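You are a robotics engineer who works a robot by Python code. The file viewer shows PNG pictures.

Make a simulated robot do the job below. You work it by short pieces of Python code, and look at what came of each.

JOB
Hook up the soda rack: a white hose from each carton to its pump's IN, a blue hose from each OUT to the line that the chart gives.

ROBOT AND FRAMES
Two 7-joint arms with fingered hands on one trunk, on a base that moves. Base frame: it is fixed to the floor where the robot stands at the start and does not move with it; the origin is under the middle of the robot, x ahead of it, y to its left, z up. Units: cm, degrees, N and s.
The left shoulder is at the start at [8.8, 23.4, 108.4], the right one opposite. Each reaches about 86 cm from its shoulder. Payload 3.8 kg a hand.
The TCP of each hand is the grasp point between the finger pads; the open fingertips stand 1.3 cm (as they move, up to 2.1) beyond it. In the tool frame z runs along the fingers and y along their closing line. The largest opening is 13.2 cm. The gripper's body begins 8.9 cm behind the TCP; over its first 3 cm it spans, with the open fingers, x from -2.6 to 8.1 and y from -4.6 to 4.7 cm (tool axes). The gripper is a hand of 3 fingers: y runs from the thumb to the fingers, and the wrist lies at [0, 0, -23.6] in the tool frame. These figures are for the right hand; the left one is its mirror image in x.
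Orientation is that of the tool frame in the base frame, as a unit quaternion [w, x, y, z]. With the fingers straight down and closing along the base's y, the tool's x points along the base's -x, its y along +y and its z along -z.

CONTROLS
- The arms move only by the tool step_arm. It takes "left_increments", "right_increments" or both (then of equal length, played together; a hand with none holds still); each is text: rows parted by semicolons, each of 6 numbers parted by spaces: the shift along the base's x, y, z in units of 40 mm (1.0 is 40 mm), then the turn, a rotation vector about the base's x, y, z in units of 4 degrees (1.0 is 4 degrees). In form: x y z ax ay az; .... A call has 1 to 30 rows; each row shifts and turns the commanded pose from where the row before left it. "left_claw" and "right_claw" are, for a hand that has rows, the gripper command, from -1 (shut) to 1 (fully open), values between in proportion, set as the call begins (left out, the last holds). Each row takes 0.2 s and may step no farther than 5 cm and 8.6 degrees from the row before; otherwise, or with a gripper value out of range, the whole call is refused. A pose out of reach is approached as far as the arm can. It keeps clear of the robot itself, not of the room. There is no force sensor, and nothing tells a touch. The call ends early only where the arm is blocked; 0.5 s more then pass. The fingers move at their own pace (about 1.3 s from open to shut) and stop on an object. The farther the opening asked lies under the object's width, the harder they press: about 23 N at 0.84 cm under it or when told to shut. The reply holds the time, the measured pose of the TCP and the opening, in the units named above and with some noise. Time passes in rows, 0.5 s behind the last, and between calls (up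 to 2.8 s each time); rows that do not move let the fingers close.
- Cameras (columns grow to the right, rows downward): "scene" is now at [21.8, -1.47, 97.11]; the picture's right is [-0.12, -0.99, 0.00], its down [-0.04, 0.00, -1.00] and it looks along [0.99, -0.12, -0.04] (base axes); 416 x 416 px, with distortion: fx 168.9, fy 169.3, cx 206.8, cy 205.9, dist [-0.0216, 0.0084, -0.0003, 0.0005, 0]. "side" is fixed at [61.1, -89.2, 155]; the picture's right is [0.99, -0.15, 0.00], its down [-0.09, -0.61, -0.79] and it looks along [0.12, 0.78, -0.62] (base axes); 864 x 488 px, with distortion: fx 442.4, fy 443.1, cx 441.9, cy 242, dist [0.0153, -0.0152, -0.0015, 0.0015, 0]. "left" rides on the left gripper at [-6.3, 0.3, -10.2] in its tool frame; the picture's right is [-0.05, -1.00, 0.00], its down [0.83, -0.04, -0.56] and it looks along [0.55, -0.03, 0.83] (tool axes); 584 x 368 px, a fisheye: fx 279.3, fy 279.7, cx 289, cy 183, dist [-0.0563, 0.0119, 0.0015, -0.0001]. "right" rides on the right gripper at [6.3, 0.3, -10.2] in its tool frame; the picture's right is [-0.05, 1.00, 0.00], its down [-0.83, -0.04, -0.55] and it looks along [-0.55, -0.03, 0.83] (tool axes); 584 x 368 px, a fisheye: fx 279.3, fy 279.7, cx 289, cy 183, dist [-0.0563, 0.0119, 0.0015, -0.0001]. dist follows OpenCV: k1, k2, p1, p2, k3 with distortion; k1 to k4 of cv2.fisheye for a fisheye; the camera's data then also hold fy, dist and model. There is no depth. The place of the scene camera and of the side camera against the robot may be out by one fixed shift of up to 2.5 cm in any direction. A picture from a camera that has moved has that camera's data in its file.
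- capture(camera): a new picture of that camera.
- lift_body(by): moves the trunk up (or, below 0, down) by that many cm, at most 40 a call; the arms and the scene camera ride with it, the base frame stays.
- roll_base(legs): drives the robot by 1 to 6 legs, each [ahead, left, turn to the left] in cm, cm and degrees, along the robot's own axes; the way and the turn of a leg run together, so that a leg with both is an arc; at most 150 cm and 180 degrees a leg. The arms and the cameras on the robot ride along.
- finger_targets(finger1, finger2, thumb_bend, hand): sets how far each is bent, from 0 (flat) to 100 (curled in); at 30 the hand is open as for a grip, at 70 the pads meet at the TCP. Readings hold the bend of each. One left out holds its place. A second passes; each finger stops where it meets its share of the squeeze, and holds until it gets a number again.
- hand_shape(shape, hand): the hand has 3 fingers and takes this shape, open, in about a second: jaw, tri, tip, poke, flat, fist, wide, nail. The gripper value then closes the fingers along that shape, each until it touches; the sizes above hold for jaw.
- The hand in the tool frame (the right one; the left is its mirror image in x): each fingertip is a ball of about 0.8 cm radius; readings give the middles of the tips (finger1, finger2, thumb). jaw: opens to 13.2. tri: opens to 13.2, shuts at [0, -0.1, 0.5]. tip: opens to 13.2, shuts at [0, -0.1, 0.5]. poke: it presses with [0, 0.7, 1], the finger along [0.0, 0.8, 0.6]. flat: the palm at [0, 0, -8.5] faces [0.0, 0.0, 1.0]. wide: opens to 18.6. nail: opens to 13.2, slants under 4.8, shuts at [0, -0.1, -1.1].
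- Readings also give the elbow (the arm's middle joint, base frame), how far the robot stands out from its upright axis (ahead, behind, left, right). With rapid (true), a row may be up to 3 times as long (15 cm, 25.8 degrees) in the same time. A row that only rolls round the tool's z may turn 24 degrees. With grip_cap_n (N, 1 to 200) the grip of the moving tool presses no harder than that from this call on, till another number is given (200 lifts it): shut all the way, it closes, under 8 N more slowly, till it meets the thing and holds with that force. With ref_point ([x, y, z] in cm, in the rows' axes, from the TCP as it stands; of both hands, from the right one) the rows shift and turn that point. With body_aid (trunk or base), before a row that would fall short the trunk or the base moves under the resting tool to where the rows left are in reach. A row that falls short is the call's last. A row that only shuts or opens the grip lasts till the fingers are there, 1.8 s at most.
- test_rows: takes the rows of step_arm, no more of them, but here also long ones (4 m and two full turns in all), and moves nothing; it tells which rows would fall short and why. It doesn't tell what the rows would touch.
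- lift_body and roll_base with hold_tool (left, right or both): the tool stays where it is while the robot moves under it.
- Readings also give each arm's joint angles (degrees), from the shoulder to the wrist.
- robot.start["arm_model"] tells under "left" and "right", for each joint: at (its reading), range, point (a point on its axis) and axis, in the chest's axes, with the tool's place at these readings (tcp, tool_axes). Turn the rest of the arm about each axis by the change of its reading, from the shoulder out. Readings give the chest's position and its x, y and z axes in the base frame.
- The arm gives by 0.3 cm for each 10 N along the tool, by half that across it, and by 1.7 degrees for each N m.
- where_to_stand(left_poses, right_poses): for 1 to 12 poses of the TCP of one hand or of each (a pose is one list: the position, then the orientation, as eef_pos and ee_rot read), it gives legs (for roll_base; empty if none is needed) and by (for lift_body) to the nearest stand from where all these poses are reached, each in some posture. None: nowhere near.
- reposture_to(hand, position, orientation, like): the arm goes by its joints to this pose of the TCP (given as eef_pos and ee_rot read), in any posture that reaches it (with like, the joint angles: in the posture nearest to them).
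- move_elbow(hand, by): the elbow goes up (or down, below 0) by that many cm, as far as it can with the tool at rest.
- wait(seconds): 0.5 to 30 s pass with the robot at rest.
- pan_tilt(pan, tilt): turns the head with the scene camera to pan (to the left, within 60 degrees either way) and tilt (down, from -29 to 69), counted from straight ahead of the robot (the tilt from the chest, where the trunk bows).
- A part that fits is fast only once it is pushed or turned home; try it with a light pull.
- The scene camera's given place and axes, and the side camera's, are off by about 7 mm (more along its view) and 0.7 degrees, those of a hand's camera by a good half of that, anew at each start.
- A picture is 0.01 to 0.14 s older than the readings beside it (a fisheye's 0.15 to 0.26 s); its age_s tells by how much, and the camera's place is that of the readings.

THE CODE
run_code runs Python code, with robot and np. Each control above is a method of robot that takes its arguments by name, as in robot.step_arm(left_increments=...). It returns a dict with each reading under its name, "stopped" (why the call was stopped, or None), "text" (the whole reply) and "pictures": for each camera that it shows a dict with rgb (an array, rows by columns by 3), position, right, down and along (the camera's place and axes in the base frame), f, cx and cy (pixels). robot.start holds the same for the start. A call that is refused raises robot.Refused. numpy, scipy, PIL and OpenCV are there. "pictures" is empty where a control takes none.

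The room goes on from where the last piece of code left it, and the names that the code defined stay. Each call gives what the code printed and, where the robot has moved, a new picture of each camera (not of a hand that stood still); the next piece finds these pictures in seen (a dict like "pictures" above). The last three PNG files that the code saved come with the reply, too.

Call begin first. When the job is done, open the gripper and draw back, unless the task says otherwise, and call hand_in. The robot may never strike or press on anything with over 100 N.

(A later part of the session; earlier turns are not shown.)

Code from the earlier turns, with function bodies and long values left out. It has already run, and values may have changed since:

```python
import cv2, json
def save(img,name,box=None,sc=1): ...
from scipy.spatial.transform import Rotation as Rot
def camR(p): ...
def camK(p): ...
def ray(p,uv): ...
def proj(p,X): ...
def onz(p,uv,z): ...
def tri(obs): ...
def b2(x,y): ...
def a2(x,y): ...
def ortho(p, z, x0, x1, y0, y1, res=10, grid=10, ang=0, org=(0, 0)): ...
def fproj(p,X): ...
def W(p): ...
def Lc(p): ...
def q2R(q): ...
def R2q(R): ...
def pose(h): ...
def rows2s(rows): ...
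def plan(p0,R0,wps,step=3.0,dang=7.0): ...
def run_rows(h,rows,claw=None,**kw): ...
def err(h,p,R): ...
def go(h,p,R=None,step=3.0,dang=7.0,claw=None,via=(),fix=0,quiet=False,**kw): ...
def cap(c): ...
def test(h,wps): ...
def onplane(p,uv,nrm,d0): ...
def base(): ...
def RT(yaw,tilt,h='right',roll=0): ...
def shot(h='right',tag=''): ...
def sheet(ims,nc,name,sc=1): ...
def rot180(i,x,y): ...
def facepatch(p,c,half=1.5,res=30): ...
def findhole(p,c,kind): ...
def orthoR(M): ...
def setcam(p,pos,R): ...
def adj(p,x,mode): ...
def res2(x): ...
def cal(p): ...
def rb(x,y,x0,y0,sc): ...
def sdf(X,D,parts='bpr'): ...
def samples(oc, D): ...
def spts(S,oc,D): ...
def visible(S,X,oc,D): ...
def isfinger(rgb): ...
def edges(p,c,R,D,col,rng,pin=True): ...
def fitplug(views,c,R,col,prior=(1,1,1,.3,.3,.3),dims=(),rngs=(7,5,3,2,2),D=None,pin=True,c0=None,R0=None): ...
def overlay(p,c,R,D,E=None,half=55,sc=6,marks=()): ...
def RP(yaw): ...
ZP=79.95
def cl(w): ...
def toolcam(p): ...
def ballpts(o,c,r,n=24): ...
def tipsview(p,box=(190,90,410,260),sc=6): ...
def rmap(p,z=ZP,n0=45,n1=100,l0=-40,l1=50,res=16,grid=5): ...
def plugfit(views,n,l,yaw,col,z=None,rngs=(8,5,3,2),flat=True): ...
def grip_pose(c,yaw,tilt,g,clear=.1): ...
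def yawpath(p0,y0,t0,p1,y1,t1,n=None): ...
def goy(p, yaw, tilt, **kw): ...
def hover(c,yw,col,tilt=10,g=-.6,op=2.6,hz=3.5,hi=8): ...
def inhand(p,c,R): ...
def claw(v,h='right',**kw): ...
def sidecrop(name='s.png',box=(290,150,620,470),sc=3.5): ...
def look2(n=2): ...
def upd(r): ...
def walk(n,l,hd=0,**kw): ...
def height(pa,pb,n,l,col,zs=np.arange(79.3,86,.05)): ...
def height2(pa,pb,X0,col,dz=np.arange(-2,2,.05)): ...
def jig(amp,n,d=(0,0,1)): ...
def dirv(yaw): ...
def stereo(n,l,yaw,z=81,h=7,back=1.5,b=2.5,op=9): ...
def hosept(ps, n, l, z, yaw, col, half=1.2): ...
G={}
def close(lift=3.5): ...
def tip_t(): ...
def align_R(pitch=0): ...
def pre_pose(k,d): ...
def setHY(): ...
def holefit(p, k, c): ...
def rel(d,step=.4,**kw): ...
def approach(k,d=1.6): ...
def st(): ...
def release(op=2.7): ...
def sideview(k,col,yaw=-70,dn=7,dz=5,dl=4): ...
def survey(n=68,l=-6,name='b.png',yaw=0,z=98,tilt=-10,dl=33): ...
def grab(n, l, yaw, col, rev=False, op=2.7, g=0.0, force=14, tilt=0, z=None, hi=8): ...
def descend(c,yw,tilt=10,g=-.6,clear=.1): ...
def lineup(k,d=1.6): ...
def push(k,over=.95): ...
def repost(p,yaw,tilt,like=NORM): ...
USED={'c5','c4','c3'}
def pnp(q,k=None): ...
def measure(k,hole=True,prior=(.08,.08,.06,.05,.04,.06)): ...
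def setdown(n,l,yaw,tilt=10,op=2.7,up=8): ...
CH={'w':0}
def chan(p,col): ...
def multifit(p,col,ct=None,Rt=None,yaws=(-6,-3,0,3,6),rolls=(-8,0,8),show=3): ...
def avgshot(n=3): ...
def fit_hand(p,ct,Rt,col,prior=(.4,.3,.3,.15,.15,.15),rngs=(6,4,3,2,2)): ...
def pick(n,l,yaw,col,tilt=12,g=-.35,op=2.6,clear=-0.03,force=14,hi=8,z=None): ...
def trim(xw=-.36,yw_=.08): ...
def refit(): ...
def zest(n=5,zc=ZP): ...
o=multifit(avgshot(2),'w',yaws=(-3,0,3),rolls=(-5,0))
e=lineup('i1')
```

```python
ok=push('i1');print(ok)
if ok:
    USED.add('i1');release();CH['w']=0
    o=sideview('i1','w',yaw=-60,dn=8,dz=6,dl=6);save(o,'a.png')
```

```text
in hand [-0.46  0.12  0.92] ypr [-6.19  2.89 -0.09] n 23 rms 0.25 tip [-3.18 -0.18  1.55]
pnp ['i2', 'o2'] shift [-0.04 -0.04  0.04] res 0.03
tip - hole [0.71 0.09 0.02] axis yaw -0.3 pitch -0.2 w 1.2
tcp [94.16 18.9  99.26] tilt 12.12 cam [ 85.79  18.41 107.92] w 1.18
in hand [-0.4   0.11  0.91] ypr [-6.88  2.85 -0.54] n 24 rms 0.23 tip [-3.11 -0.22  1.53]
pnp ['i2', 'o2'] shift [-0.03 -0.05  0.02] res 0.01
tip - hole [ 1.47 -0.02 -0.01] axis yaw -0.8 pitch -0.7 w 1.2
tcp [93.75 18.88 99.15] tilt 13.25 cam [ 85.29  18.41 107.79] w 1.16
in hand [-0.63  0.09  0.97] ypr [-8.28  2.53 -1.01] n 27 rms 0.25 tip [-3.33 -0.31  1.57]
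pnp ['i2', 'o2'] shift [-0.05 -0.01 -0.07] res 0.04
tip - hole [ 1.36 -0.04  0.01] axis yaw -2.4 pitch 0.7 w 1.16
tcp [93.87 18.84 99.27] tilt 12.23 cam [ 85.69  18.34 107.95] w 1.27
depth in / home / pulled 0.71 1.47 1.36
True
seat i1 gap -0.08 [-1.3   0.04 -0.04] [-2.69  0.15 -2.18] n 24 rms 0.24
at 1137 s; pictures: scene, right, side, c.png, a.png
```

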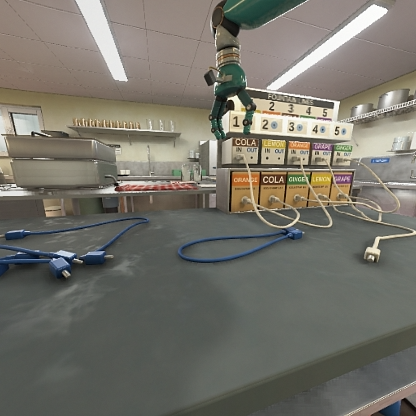

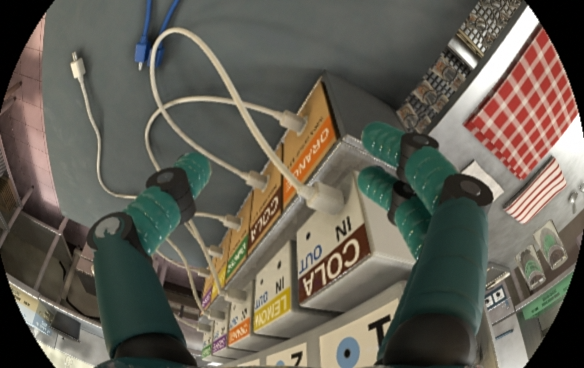

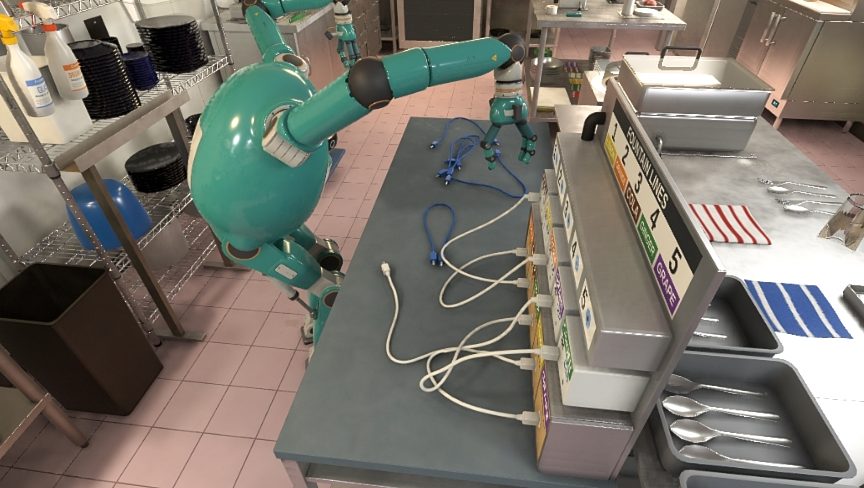

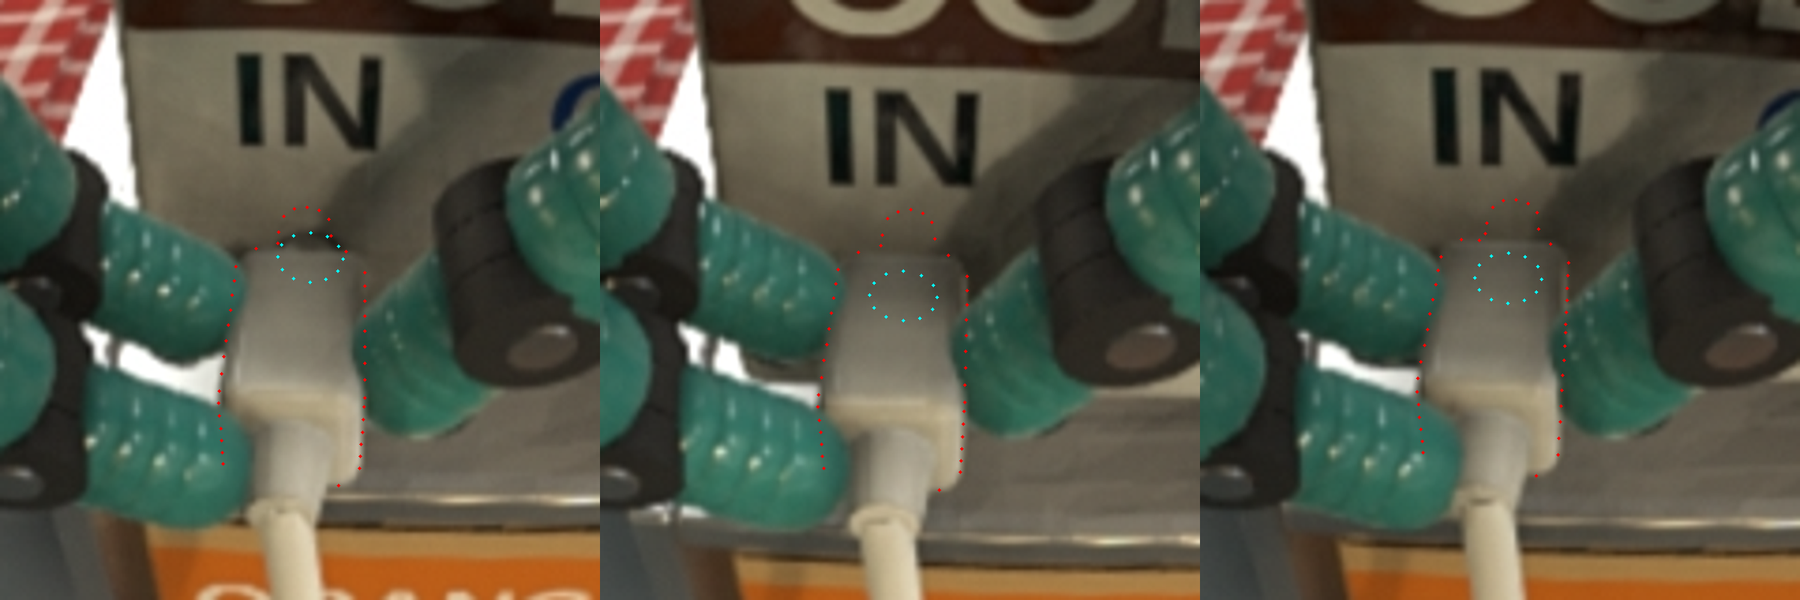

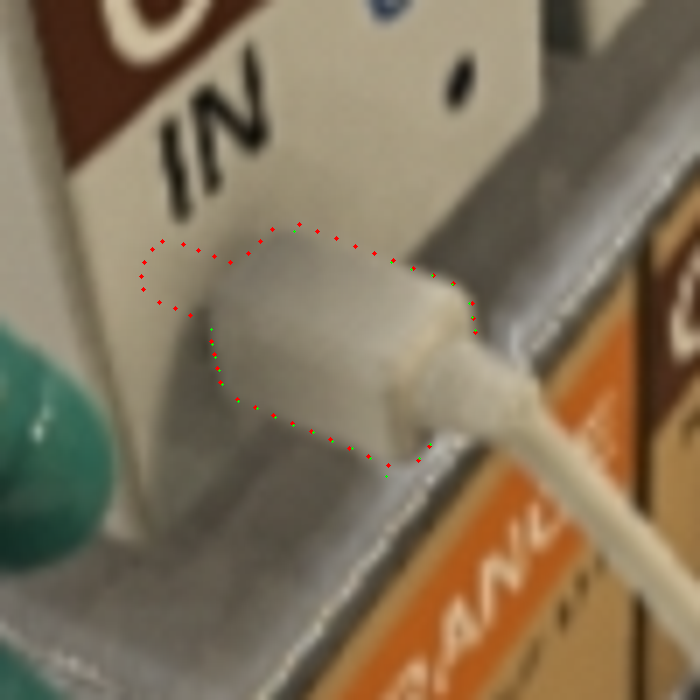

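```python
goy(W([70,20,106]),20,5,quiet=True)
walk(15,24,25,hold_tool='right')
goy(W([62,10,96]),80,10,quiet=True,claw=cl(2.6))
pick(59.5,10.7,115,'w',tilt=12)
G['z0']=zest()
sheet(G['ov'],2,'a.png')
```

```text
base (array([14.81, 24.36]), 25.4) hand [ 70.03  20.22 106.04]
go right rackpos [60.31  8.81 84.59] err [ 0.15  0.12 -0.28] [ 0.27 -0.08  0.41] w 2.55 j [-27.2, 103.8, 48.2, 128.2, 106.2, -69.3, -140.4]
plug [59.53 10.58 79.94] [115.77   0.77   0.48] n 42 rms 0.16
down: err [0.09 0.05 0.04]
expected [-0.31  0.07  0.84]
in hand [-0.28 -0.05  0.85] ypr [-0.37  3.7  -0.73] n 41 rms 0.13 tip [-3.   -0.07  1.51]
in hand [-0.28 -0.05  0.84] ypr [-0.38  3.96 -0.8 ] n 41 rms 0.13 tip [-3.   -0.07  1.52]
in hand [-0.29  0.09  0.85] ypr [-0.2   4.55 -0.15] n 40 rms 0.17 tip [-3.    0.08  1.56]
z in hand [0.78 0.77 0.77 0.76 0.76] 0.77
at 1157 s; pictures: scene, right, left, side, a.png
```

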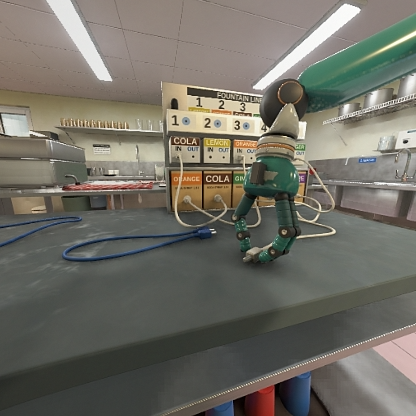

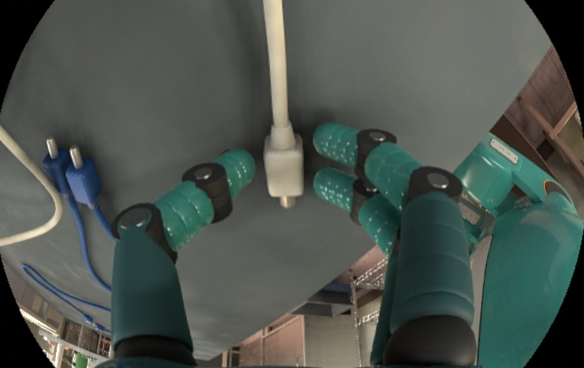

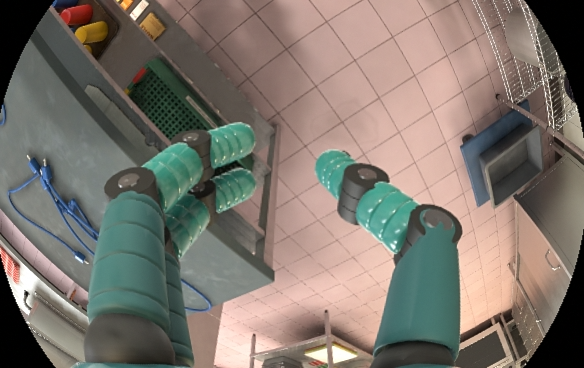

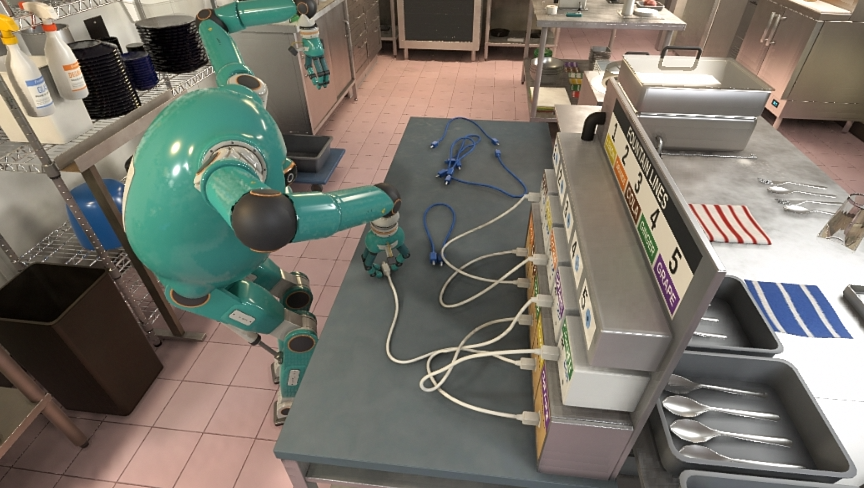

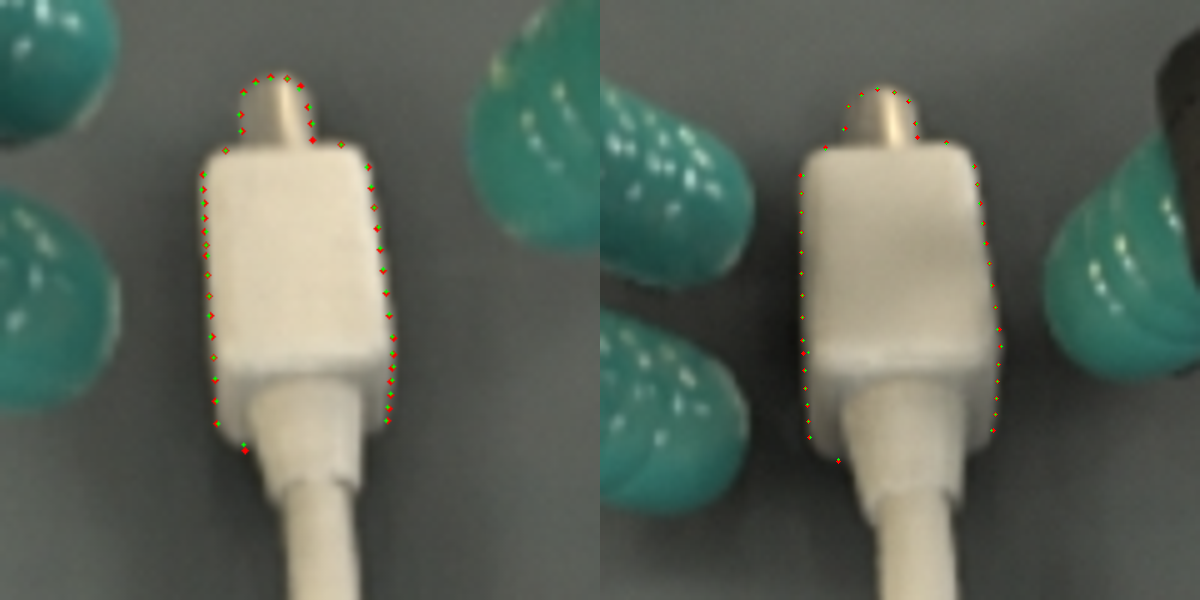

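```python
G['z0']=.8
close(4)
goy(W([62,5,92]),95,12,step=2,quiet=True)
goy(W([68,2,100]),55,12,step=2,quiet=True)
walk(20.5,30,25,hold_tool='right')
goy(W([78,5,101]),20,12,step=1.5)
goy(W([86,7.8,99.6]),0,12,step=1.5)
CH['w']=2
o=refit();save(o,'b.png')
```

```text
w 1.19
in hand [-0.37  0.07  0.83] ypr [-4.18  3.16 -0.34] n 34 rms 0.25 tip [-3.09 -0.14  1.46]
w 1.24
in hand [-0.42  0.06  0.82] ypr [-5.06  3.59  0.61] n 32 rms 0.31 tip [-3.13 -0.19  1.47]
base (array([20.81, 29.44]), 25.1) hand [67.92  1.96 99.88]
go right rackpos [ 78.07   5.05 101.1 ] err [-0.08 -0.03 -0.1 ] [-0.05  0.06  0.23] w 1.25 j [-25.1, 101.2, 74.3, 106.2, 102.2, -96.8, -61.4]
go right rackpos [86.16  7.62 99.49] err [-0.11  0.21  0.11] [-0.03 -0.08 -0.26] w 1.25 j [-28.8, 116.5, 66.2, 89.8, 102.2, -87.7, -47.0]
in hand [-0.46  0.04  0.81] ypr [-5.42  1.75  1.7 ] n 34 rms 0.35 tip [-3.19 -0.22  1.38]
at 1171 s; pictures: scene, right, left, side, a.png, b.png
```

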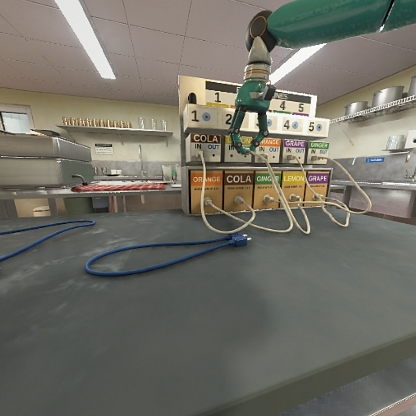

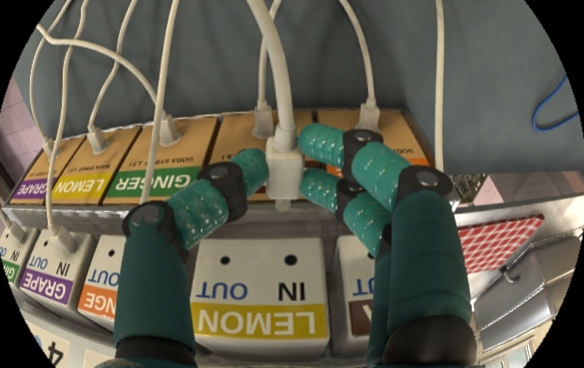

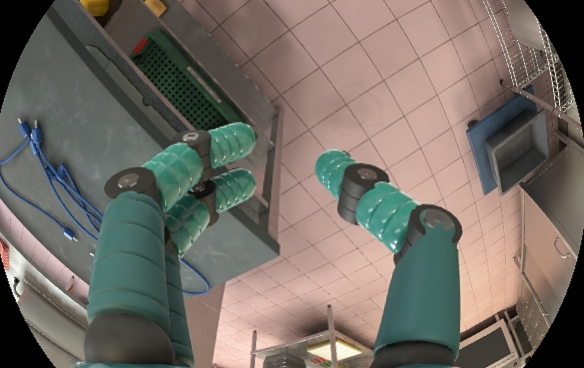

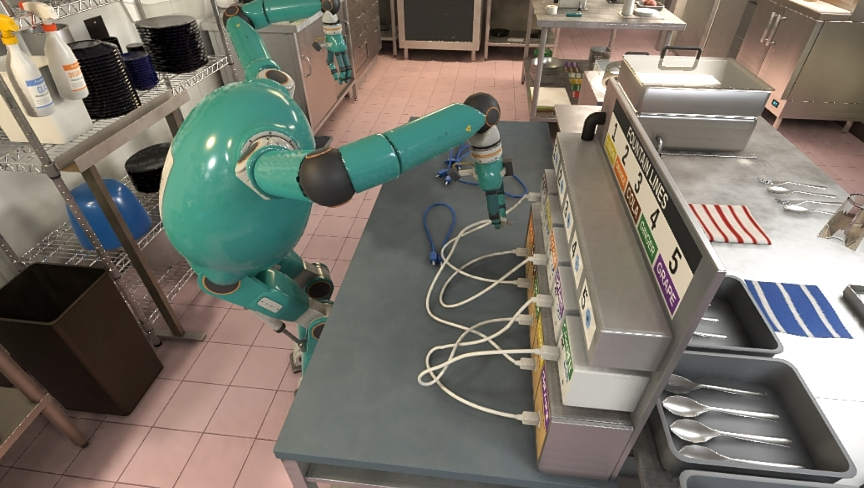

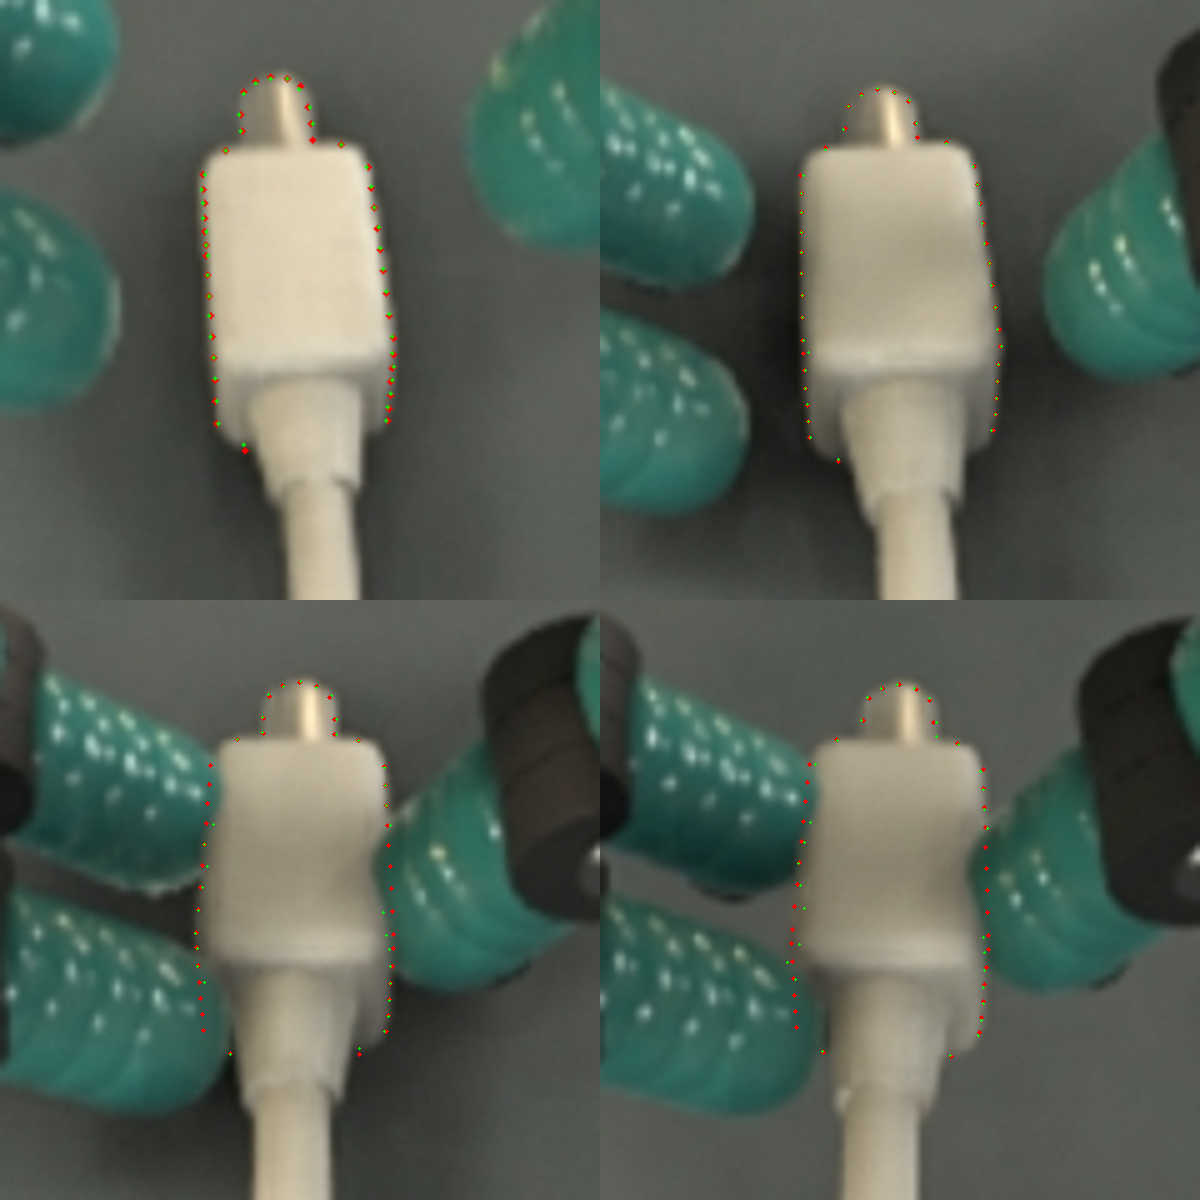

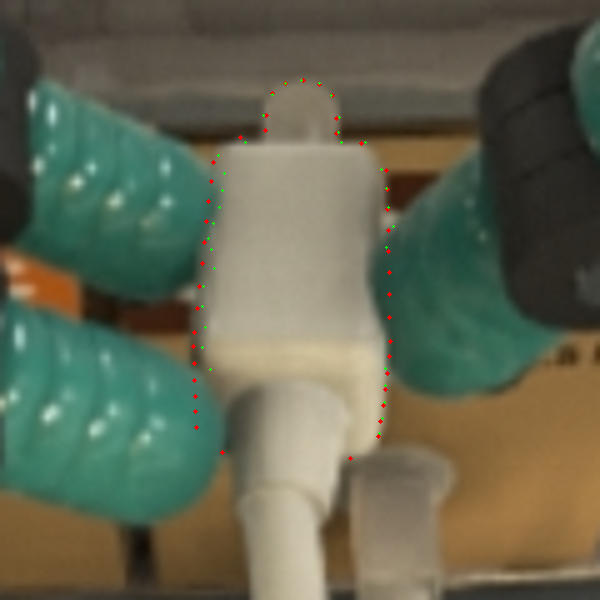

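```python
e=lineup('i2');print(e);save(G['im'],'b.png')
if np.hypot(e[1],e[2])<.13:
    ok=push('i2');print(ok)
    if ok:
        USED.add('i2');release();CH['w']=0
        o=sideview('i2','w',yaw=-60,dn=8,dz=6,dl=6);save(o,'a.png')
```

```text
in hand [-0.43  0.04  0.8 ] ypr [-5.43  1.04  0.01] n 30 rms 0.23 tip [-3.17 -0.23  1.34]
go right rackpos [90.95  7.62 99.32] err [ 0.05  0.06 -0.19] [ 0.35 -0.01 -0.24] w 1.04 j [-36.9, 124.5, 68.5, 73.4, 106.1, -84.8, -61.8]
in hand [-0.42  0.03  0.8 ] ypr [-5.41  0.83  0.43] n 22 rms 0.31 tip [-3.16 -0.23  1.33]
pnp ['o3', 'i2'] shift [-0.03 -0.07 -0.08] res 0.01
tip - hole [-1.6  -0.    0.15] axis yaw 0.2 pitch 0.3 w 1.04
in hand [-0.43  0.03  0.8 ] ypr [-5.47  0.76  0.79] n 22 rms 0.24 tip [-3.17 -0.23  1.32]
pnp ['o3', 'i2'] shift [-0.06  0.03  0.01] res 0.02
tip - hole [-1.47 -0.05 -0.06] axis yaw 0.1 pitch 0.4 w 1.04
in hand [-0.43  0.04  0.8 ] ypr [-5.42  0.73  0.72] n 26 rms 0.30 tip [-3.16 -0.23  1.32]
pnp ['o3', 'i2'] shift [-0.1   0.01  0.01] res 0.02
tip - hole [-1.36  0.02  0.04] axis yaw 0.2 pitch 0.5 w 1.04
[-1.36  0.02  0.04]
in hand [-0.4   0.11  0.8 ] ypr [-4.85  0.78  0.13] n 25 rms 0.28 tip [-3.14 -0.13  1.32]
pnp ['o3'] shift [-0.05  0.01 -0.07] res 0.01
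tip - hole [ 0.74  0.07 -0.01] axis yaw 0.7 pitch 0.2 w 1.18
tcp [94.14  7.69 99.21] tilt 10.37 cam [ 86.13   7.17 108.08] w 1.19
in hand [-0.29  0.09  0.78] ypr [-5.81  1.03 -0.01] n 15 rms 0.19 tip [-3.03 -0.19  1.32]
pnp ['o3'] shift [ 0.01 -0.01  0.04] res 0.01
tip - hole [ 1.45 -0.07 -0.  ] axis yaw -0.1 pitch -0.6 w 1.19
tcp [93.87  7.69 99.1 ] tilt 11.42 cam [ 85.55   7.29 107.95] w 1.21
in hand [-0.32  0.16  0.8 ] ypr [-5.25  0.99 -0.07] n 19 rms 0.27 tip [-3.06 -0.1   1.34]
pnp ['o3'] shift [ 0.01  0.01 -0.02] res 0.00
tip - hole [ 1.04  0.19 -0.01] axis yaw 0.5 pitch 0.4 w 1.22
tcp [93.88  7.72 99.27] tilt 10.5 cam [ 85.96   7.17 108.02] w 1.21
depth in / home / pulled 0.74 1.45 1.04
False
at 1185 s; pictures: scene, right, side, b.png, c.png
```

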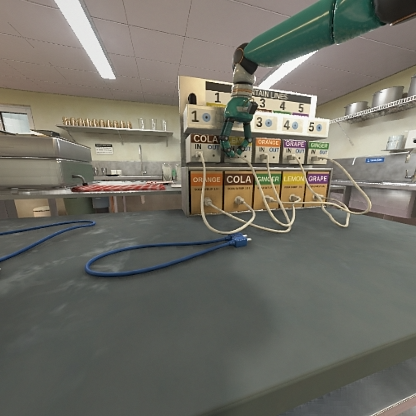

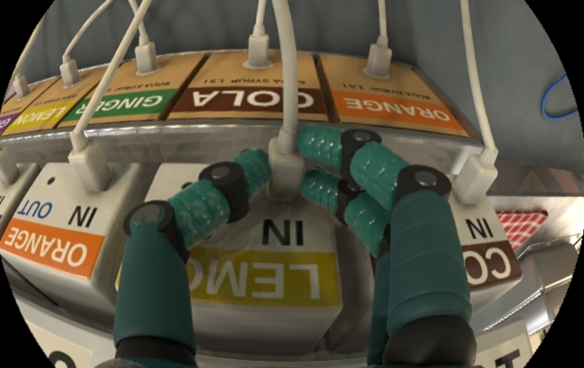

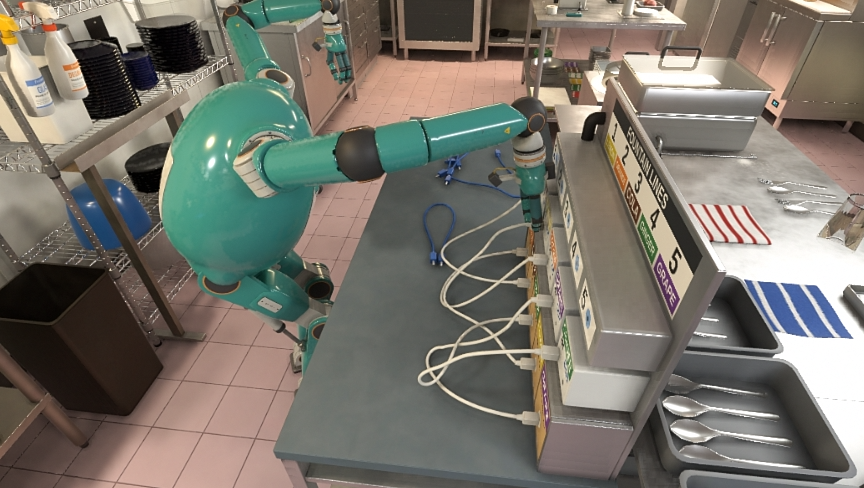

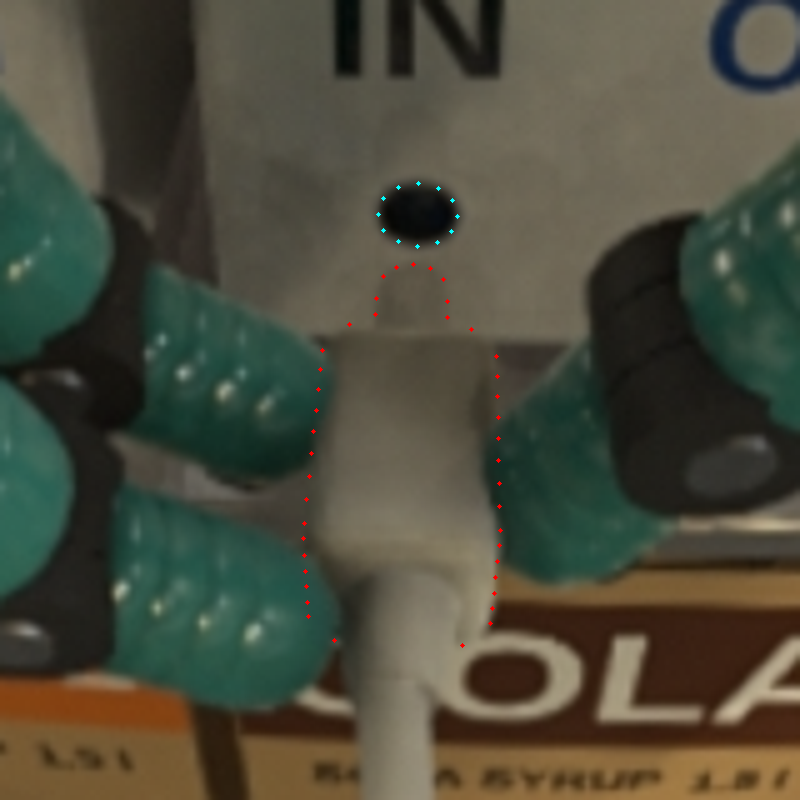

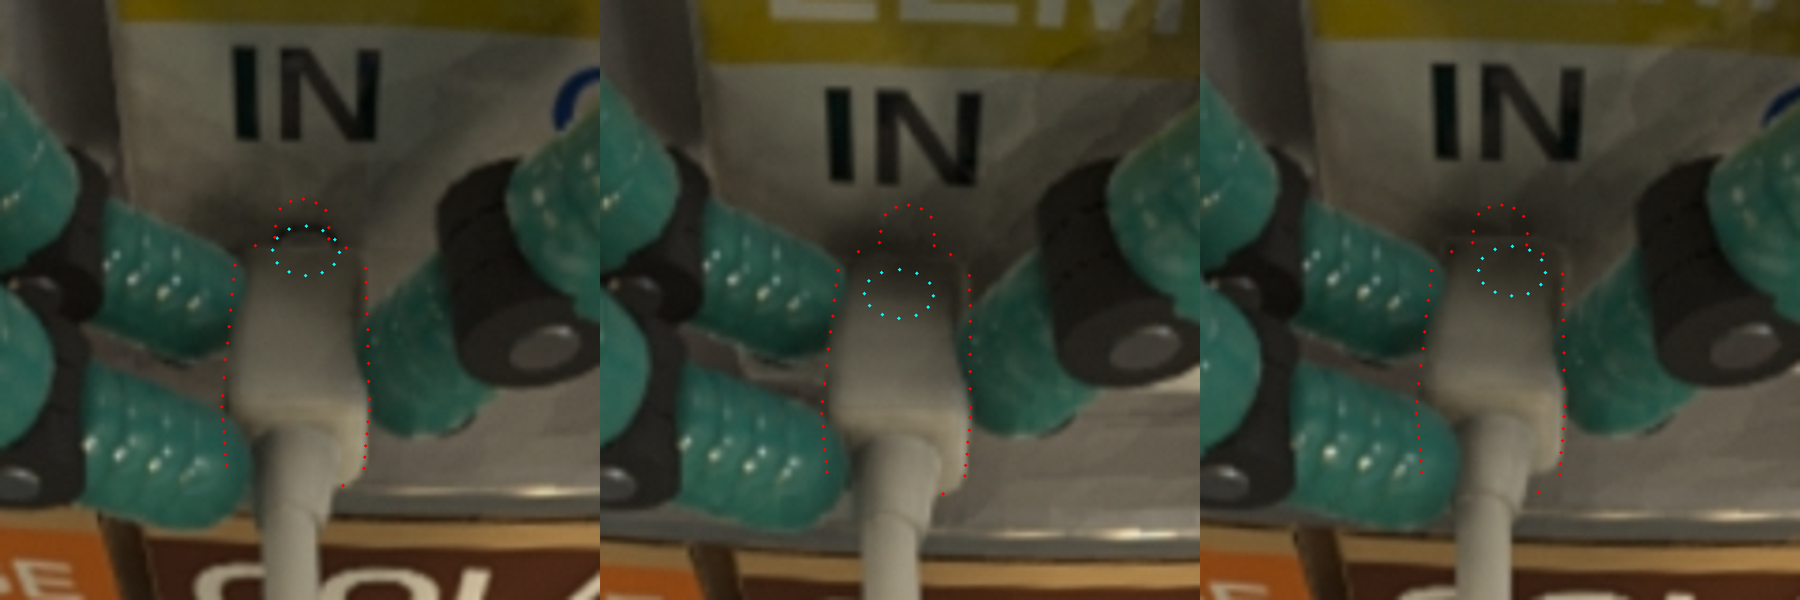

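```python
USED.add('i2');release();CH['w']=0
o=sideview('i2','w',yaw=-60,dn=8,dz=6,dl=6);save(o,'a.png')
goy(W([76,10,108]),0,5,claw=cl(10))
```

```text
seat i2 gap -0.05 [-1.33 -0.01  0.  ] [ 0.31  0.12 -6.93] n 16 rms 0.27
go right rackpos [ 76.06  10.06 107.84] err [-0.07 -0.04  0.16] [0.41 0.15 0.04] w 9.83 j [-16.0, 115.4, 72.1, 97.5, 111.4, -108.6, -35.0]
at 1194 s; pictures: scene, right, side, a.png
```

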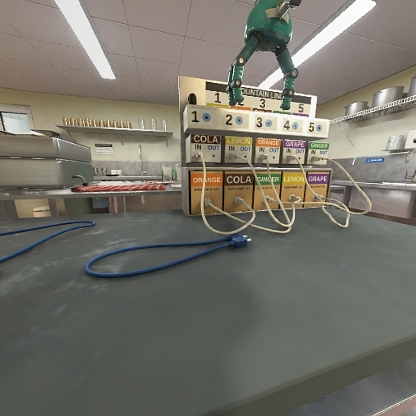

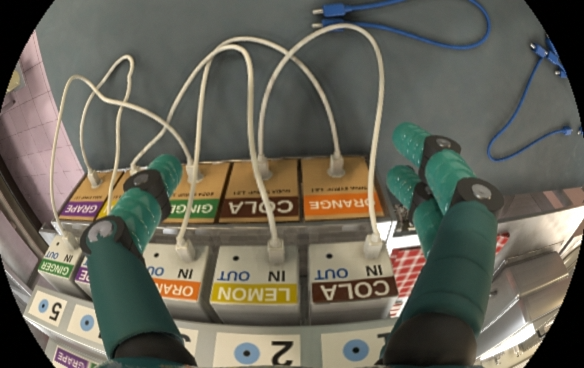

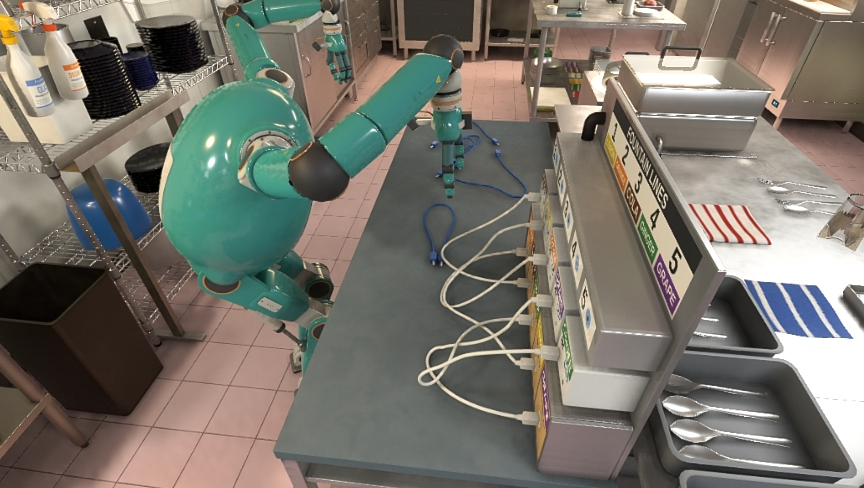

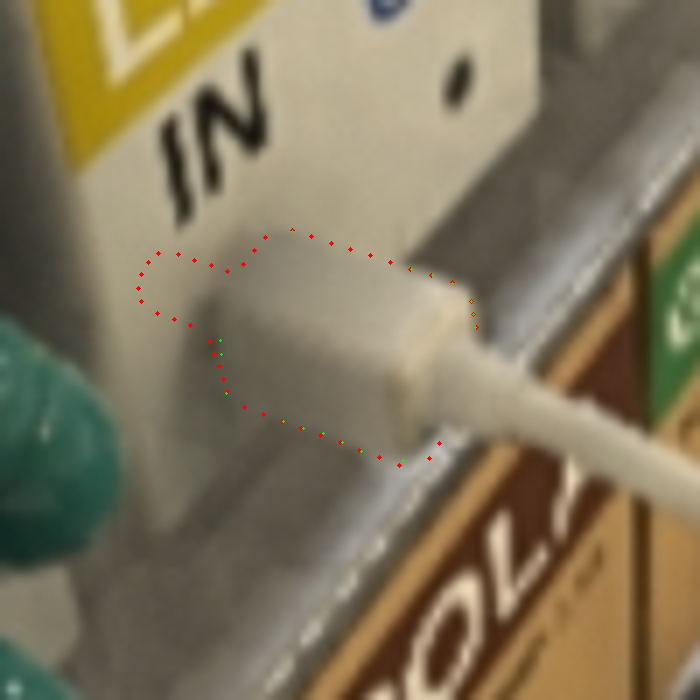

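```python
goy(W([70,22,106]),0,0,quiet=True)
r=walk(19,78,25)
goy(W([72,70,102]),0,-10,claw=1);p=cal(shot())
save(rmap(p,n0=55,n1=100,l0=44,l1=106,res=24),'b.png')
goy(W([68,62,90]),0,-10,claw=1);p=cal(shot())
save(rmap(p,n0=62,n1=84,l0=48,l1=80,res=45),'c.png')
```

```text
base (array([18.51, 78.86]), 24.9) hand [ 67.87  70.84 105.97]
go right rackpos [ 72.04  70.19 102.04] err [-0.08 -0.17 -0.04] [ 0.22 -0.09 -0.19] w 13.2 j [-29.1, 132.6, 70.5, 90.6, 126.3, -98.9, -29.8]
go right rackpos [67.97 62.07 89.78] err [ 0.01 -0.07  0.22] [-0.12 -0.28  0.18] w 13.2 j [-34.2, 115.0, 61.3, 112.6, 115.4, -85.3, -30.1]
at 1204 s; pictures: scene, right, left, side, b.png, c.png
```

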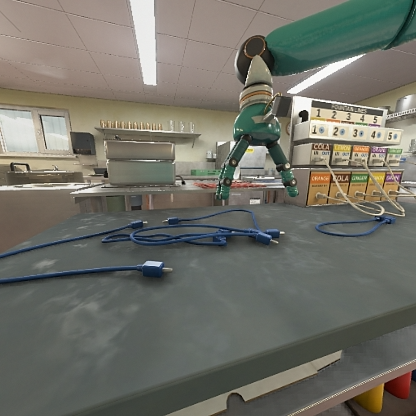

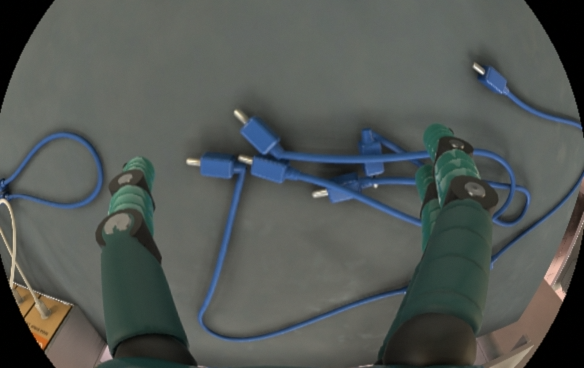

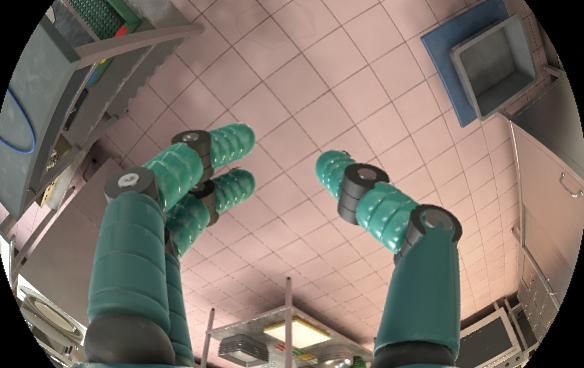

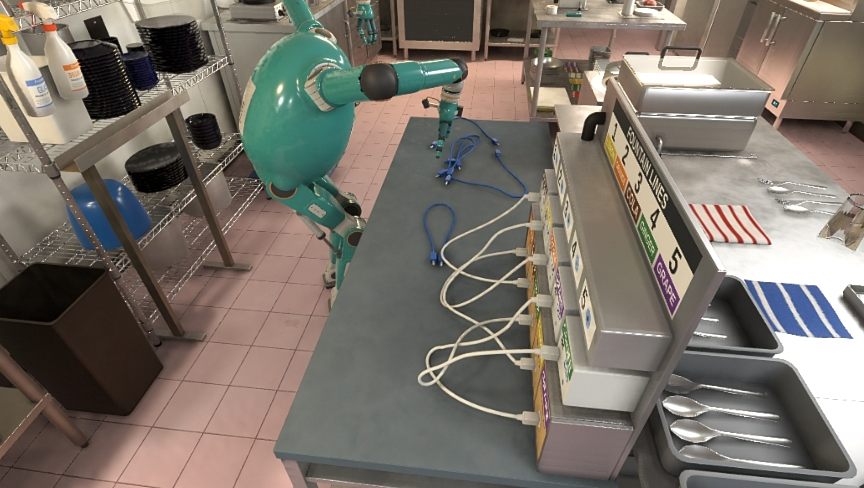

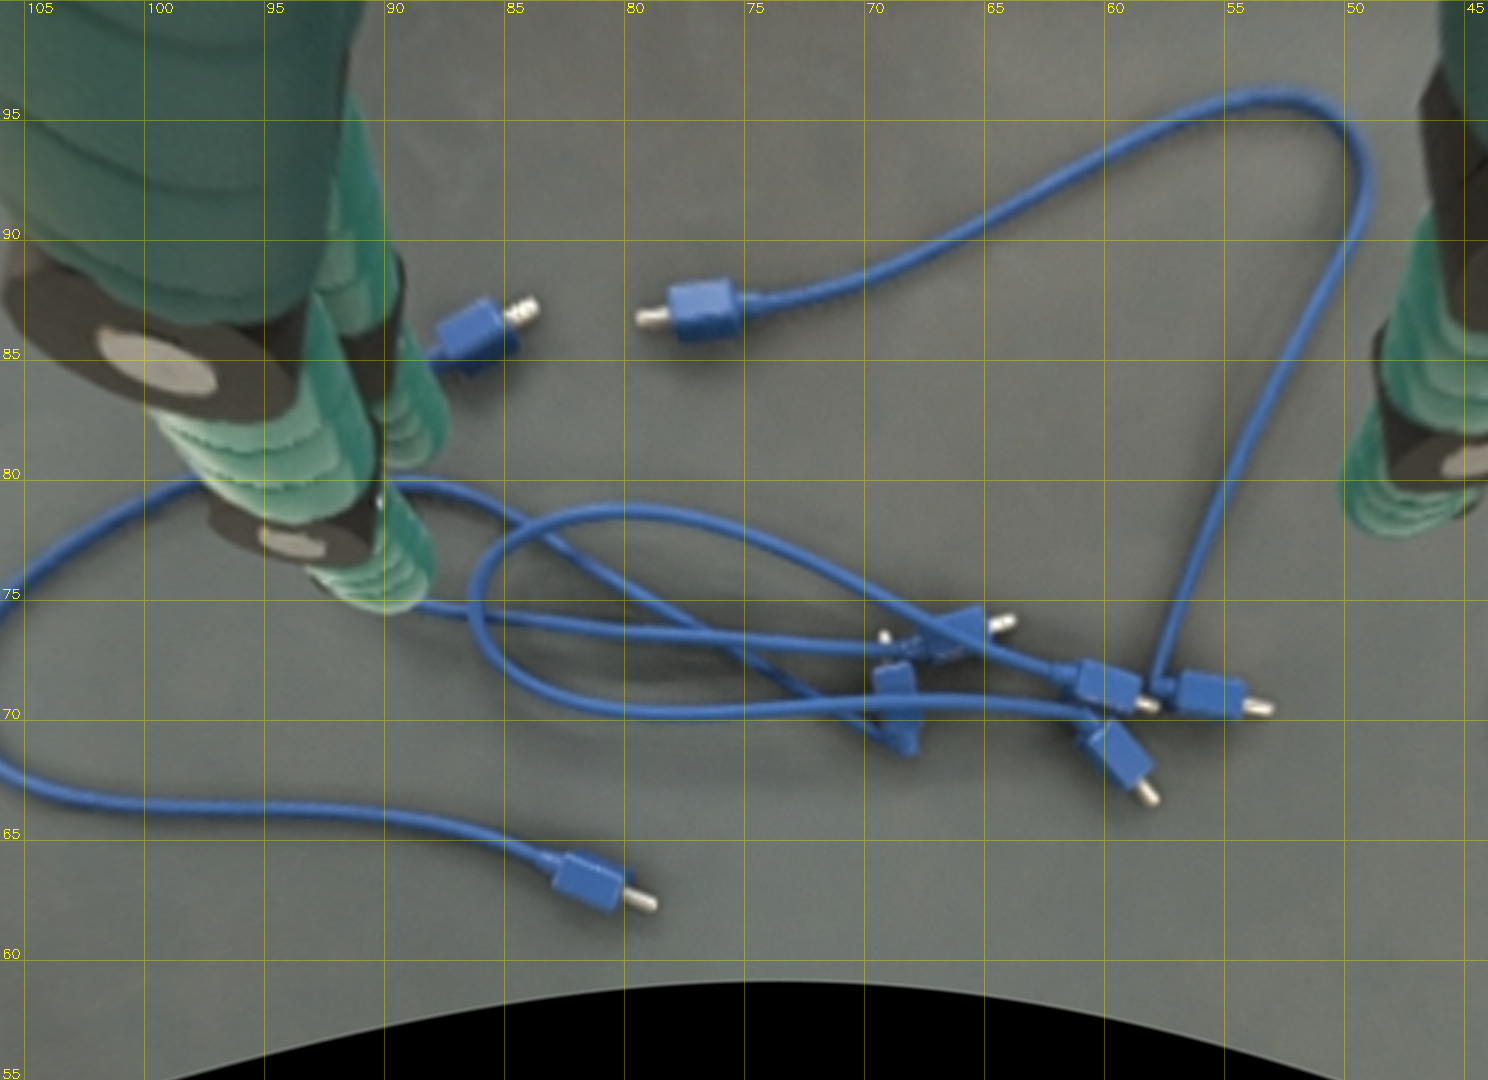

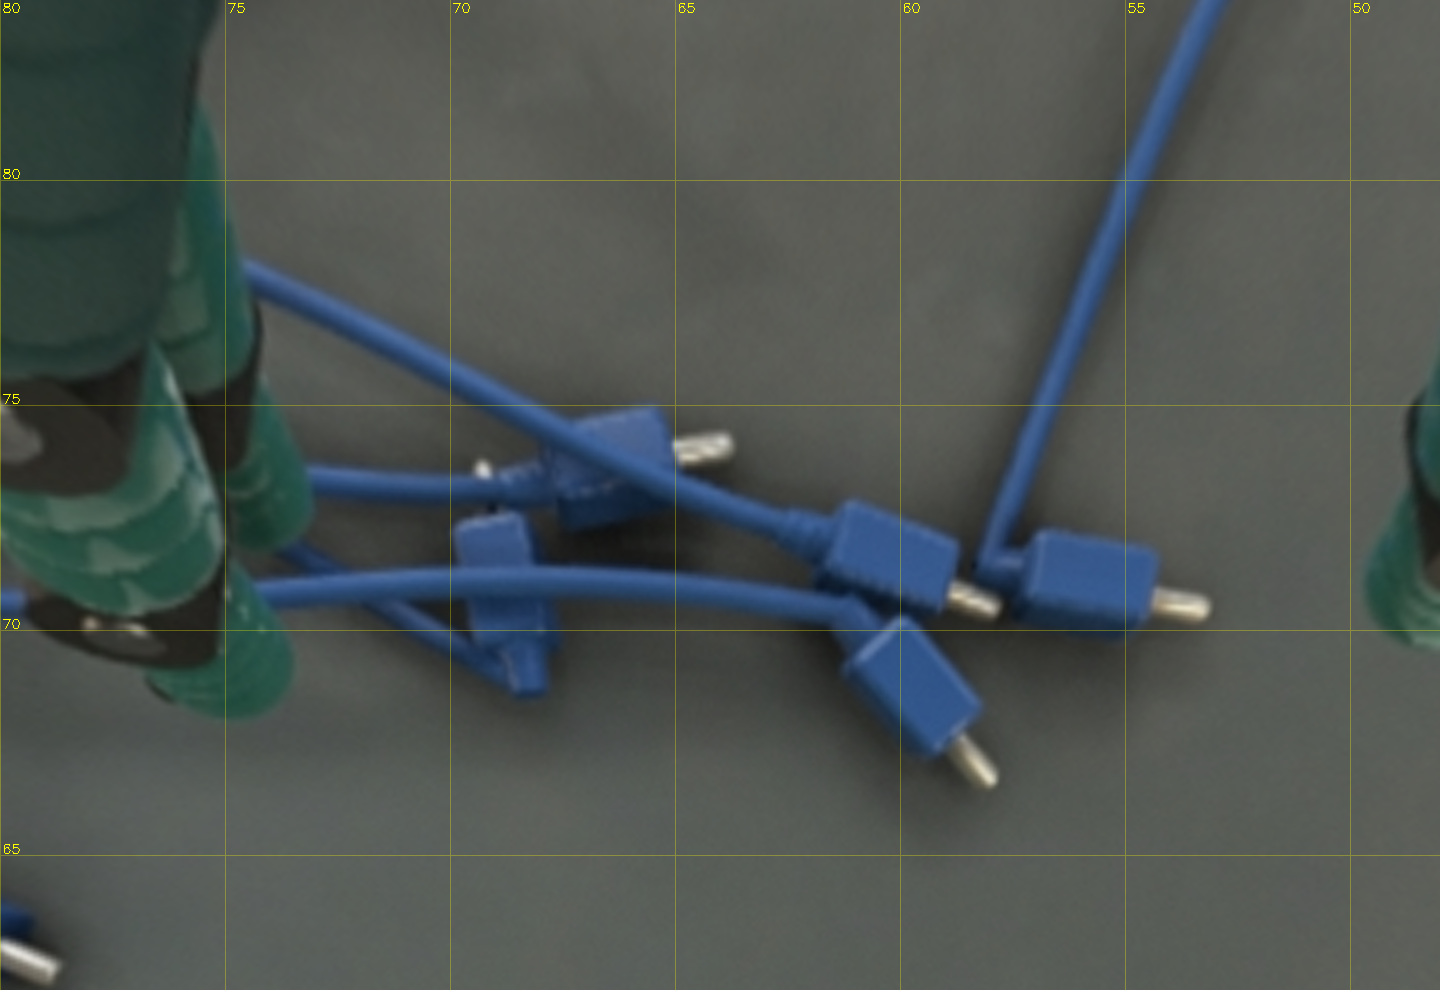

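```python
goy(W([76,70,96]),30,5,quiet=True,claw=cl(2.6))
walk(20.3,84,25,hold_tool='right')
pick(86.8,76.8,95,'b',tilt=13)
G['z0']=zest()
sheet(G['ov'],2,'a.png')
```

```text
base (array([20.48, 83.81]), 24.7) hand [76.   69.86 96.21]
go right rackpos [87.1  74.85 84.14] err [-0.03  0.    0.19] [0.22 0.08 0.19] w 2.73 j [-55.4, 137.1, 66.3, 74.9, 125.5, -63.6, -148.2]
plug [86.94 76.71 79.96] [97.7   1.02  0.84] n 40 rms 0.16
down: err [-0.11 -0.08 -0.02]
expected [-0.28  0.08  0.79]
in hand [-0.27  0.11  0.85] ypr [-0.58  4.81 -0.66] n 40 rms 0.19 tip [-2.96  0.09  1.56]
in hand [-0.26  0.12  0.82] ypr [-0.6   5.28 -0.78] n 40 rms 0.19 tip [-2.94  0.09  1.55]
in hand [-0.34 -0.02  0.84] ypr [-0.62  4.98 -0.76] n 39 rms 0.17 tip [-3.03 -0.05  1.56]
z in hand [0.93 0.94 0.94 0.94 0.94] 0.94
at 1219 s; pictures: scene, right, left, side, a.png
```

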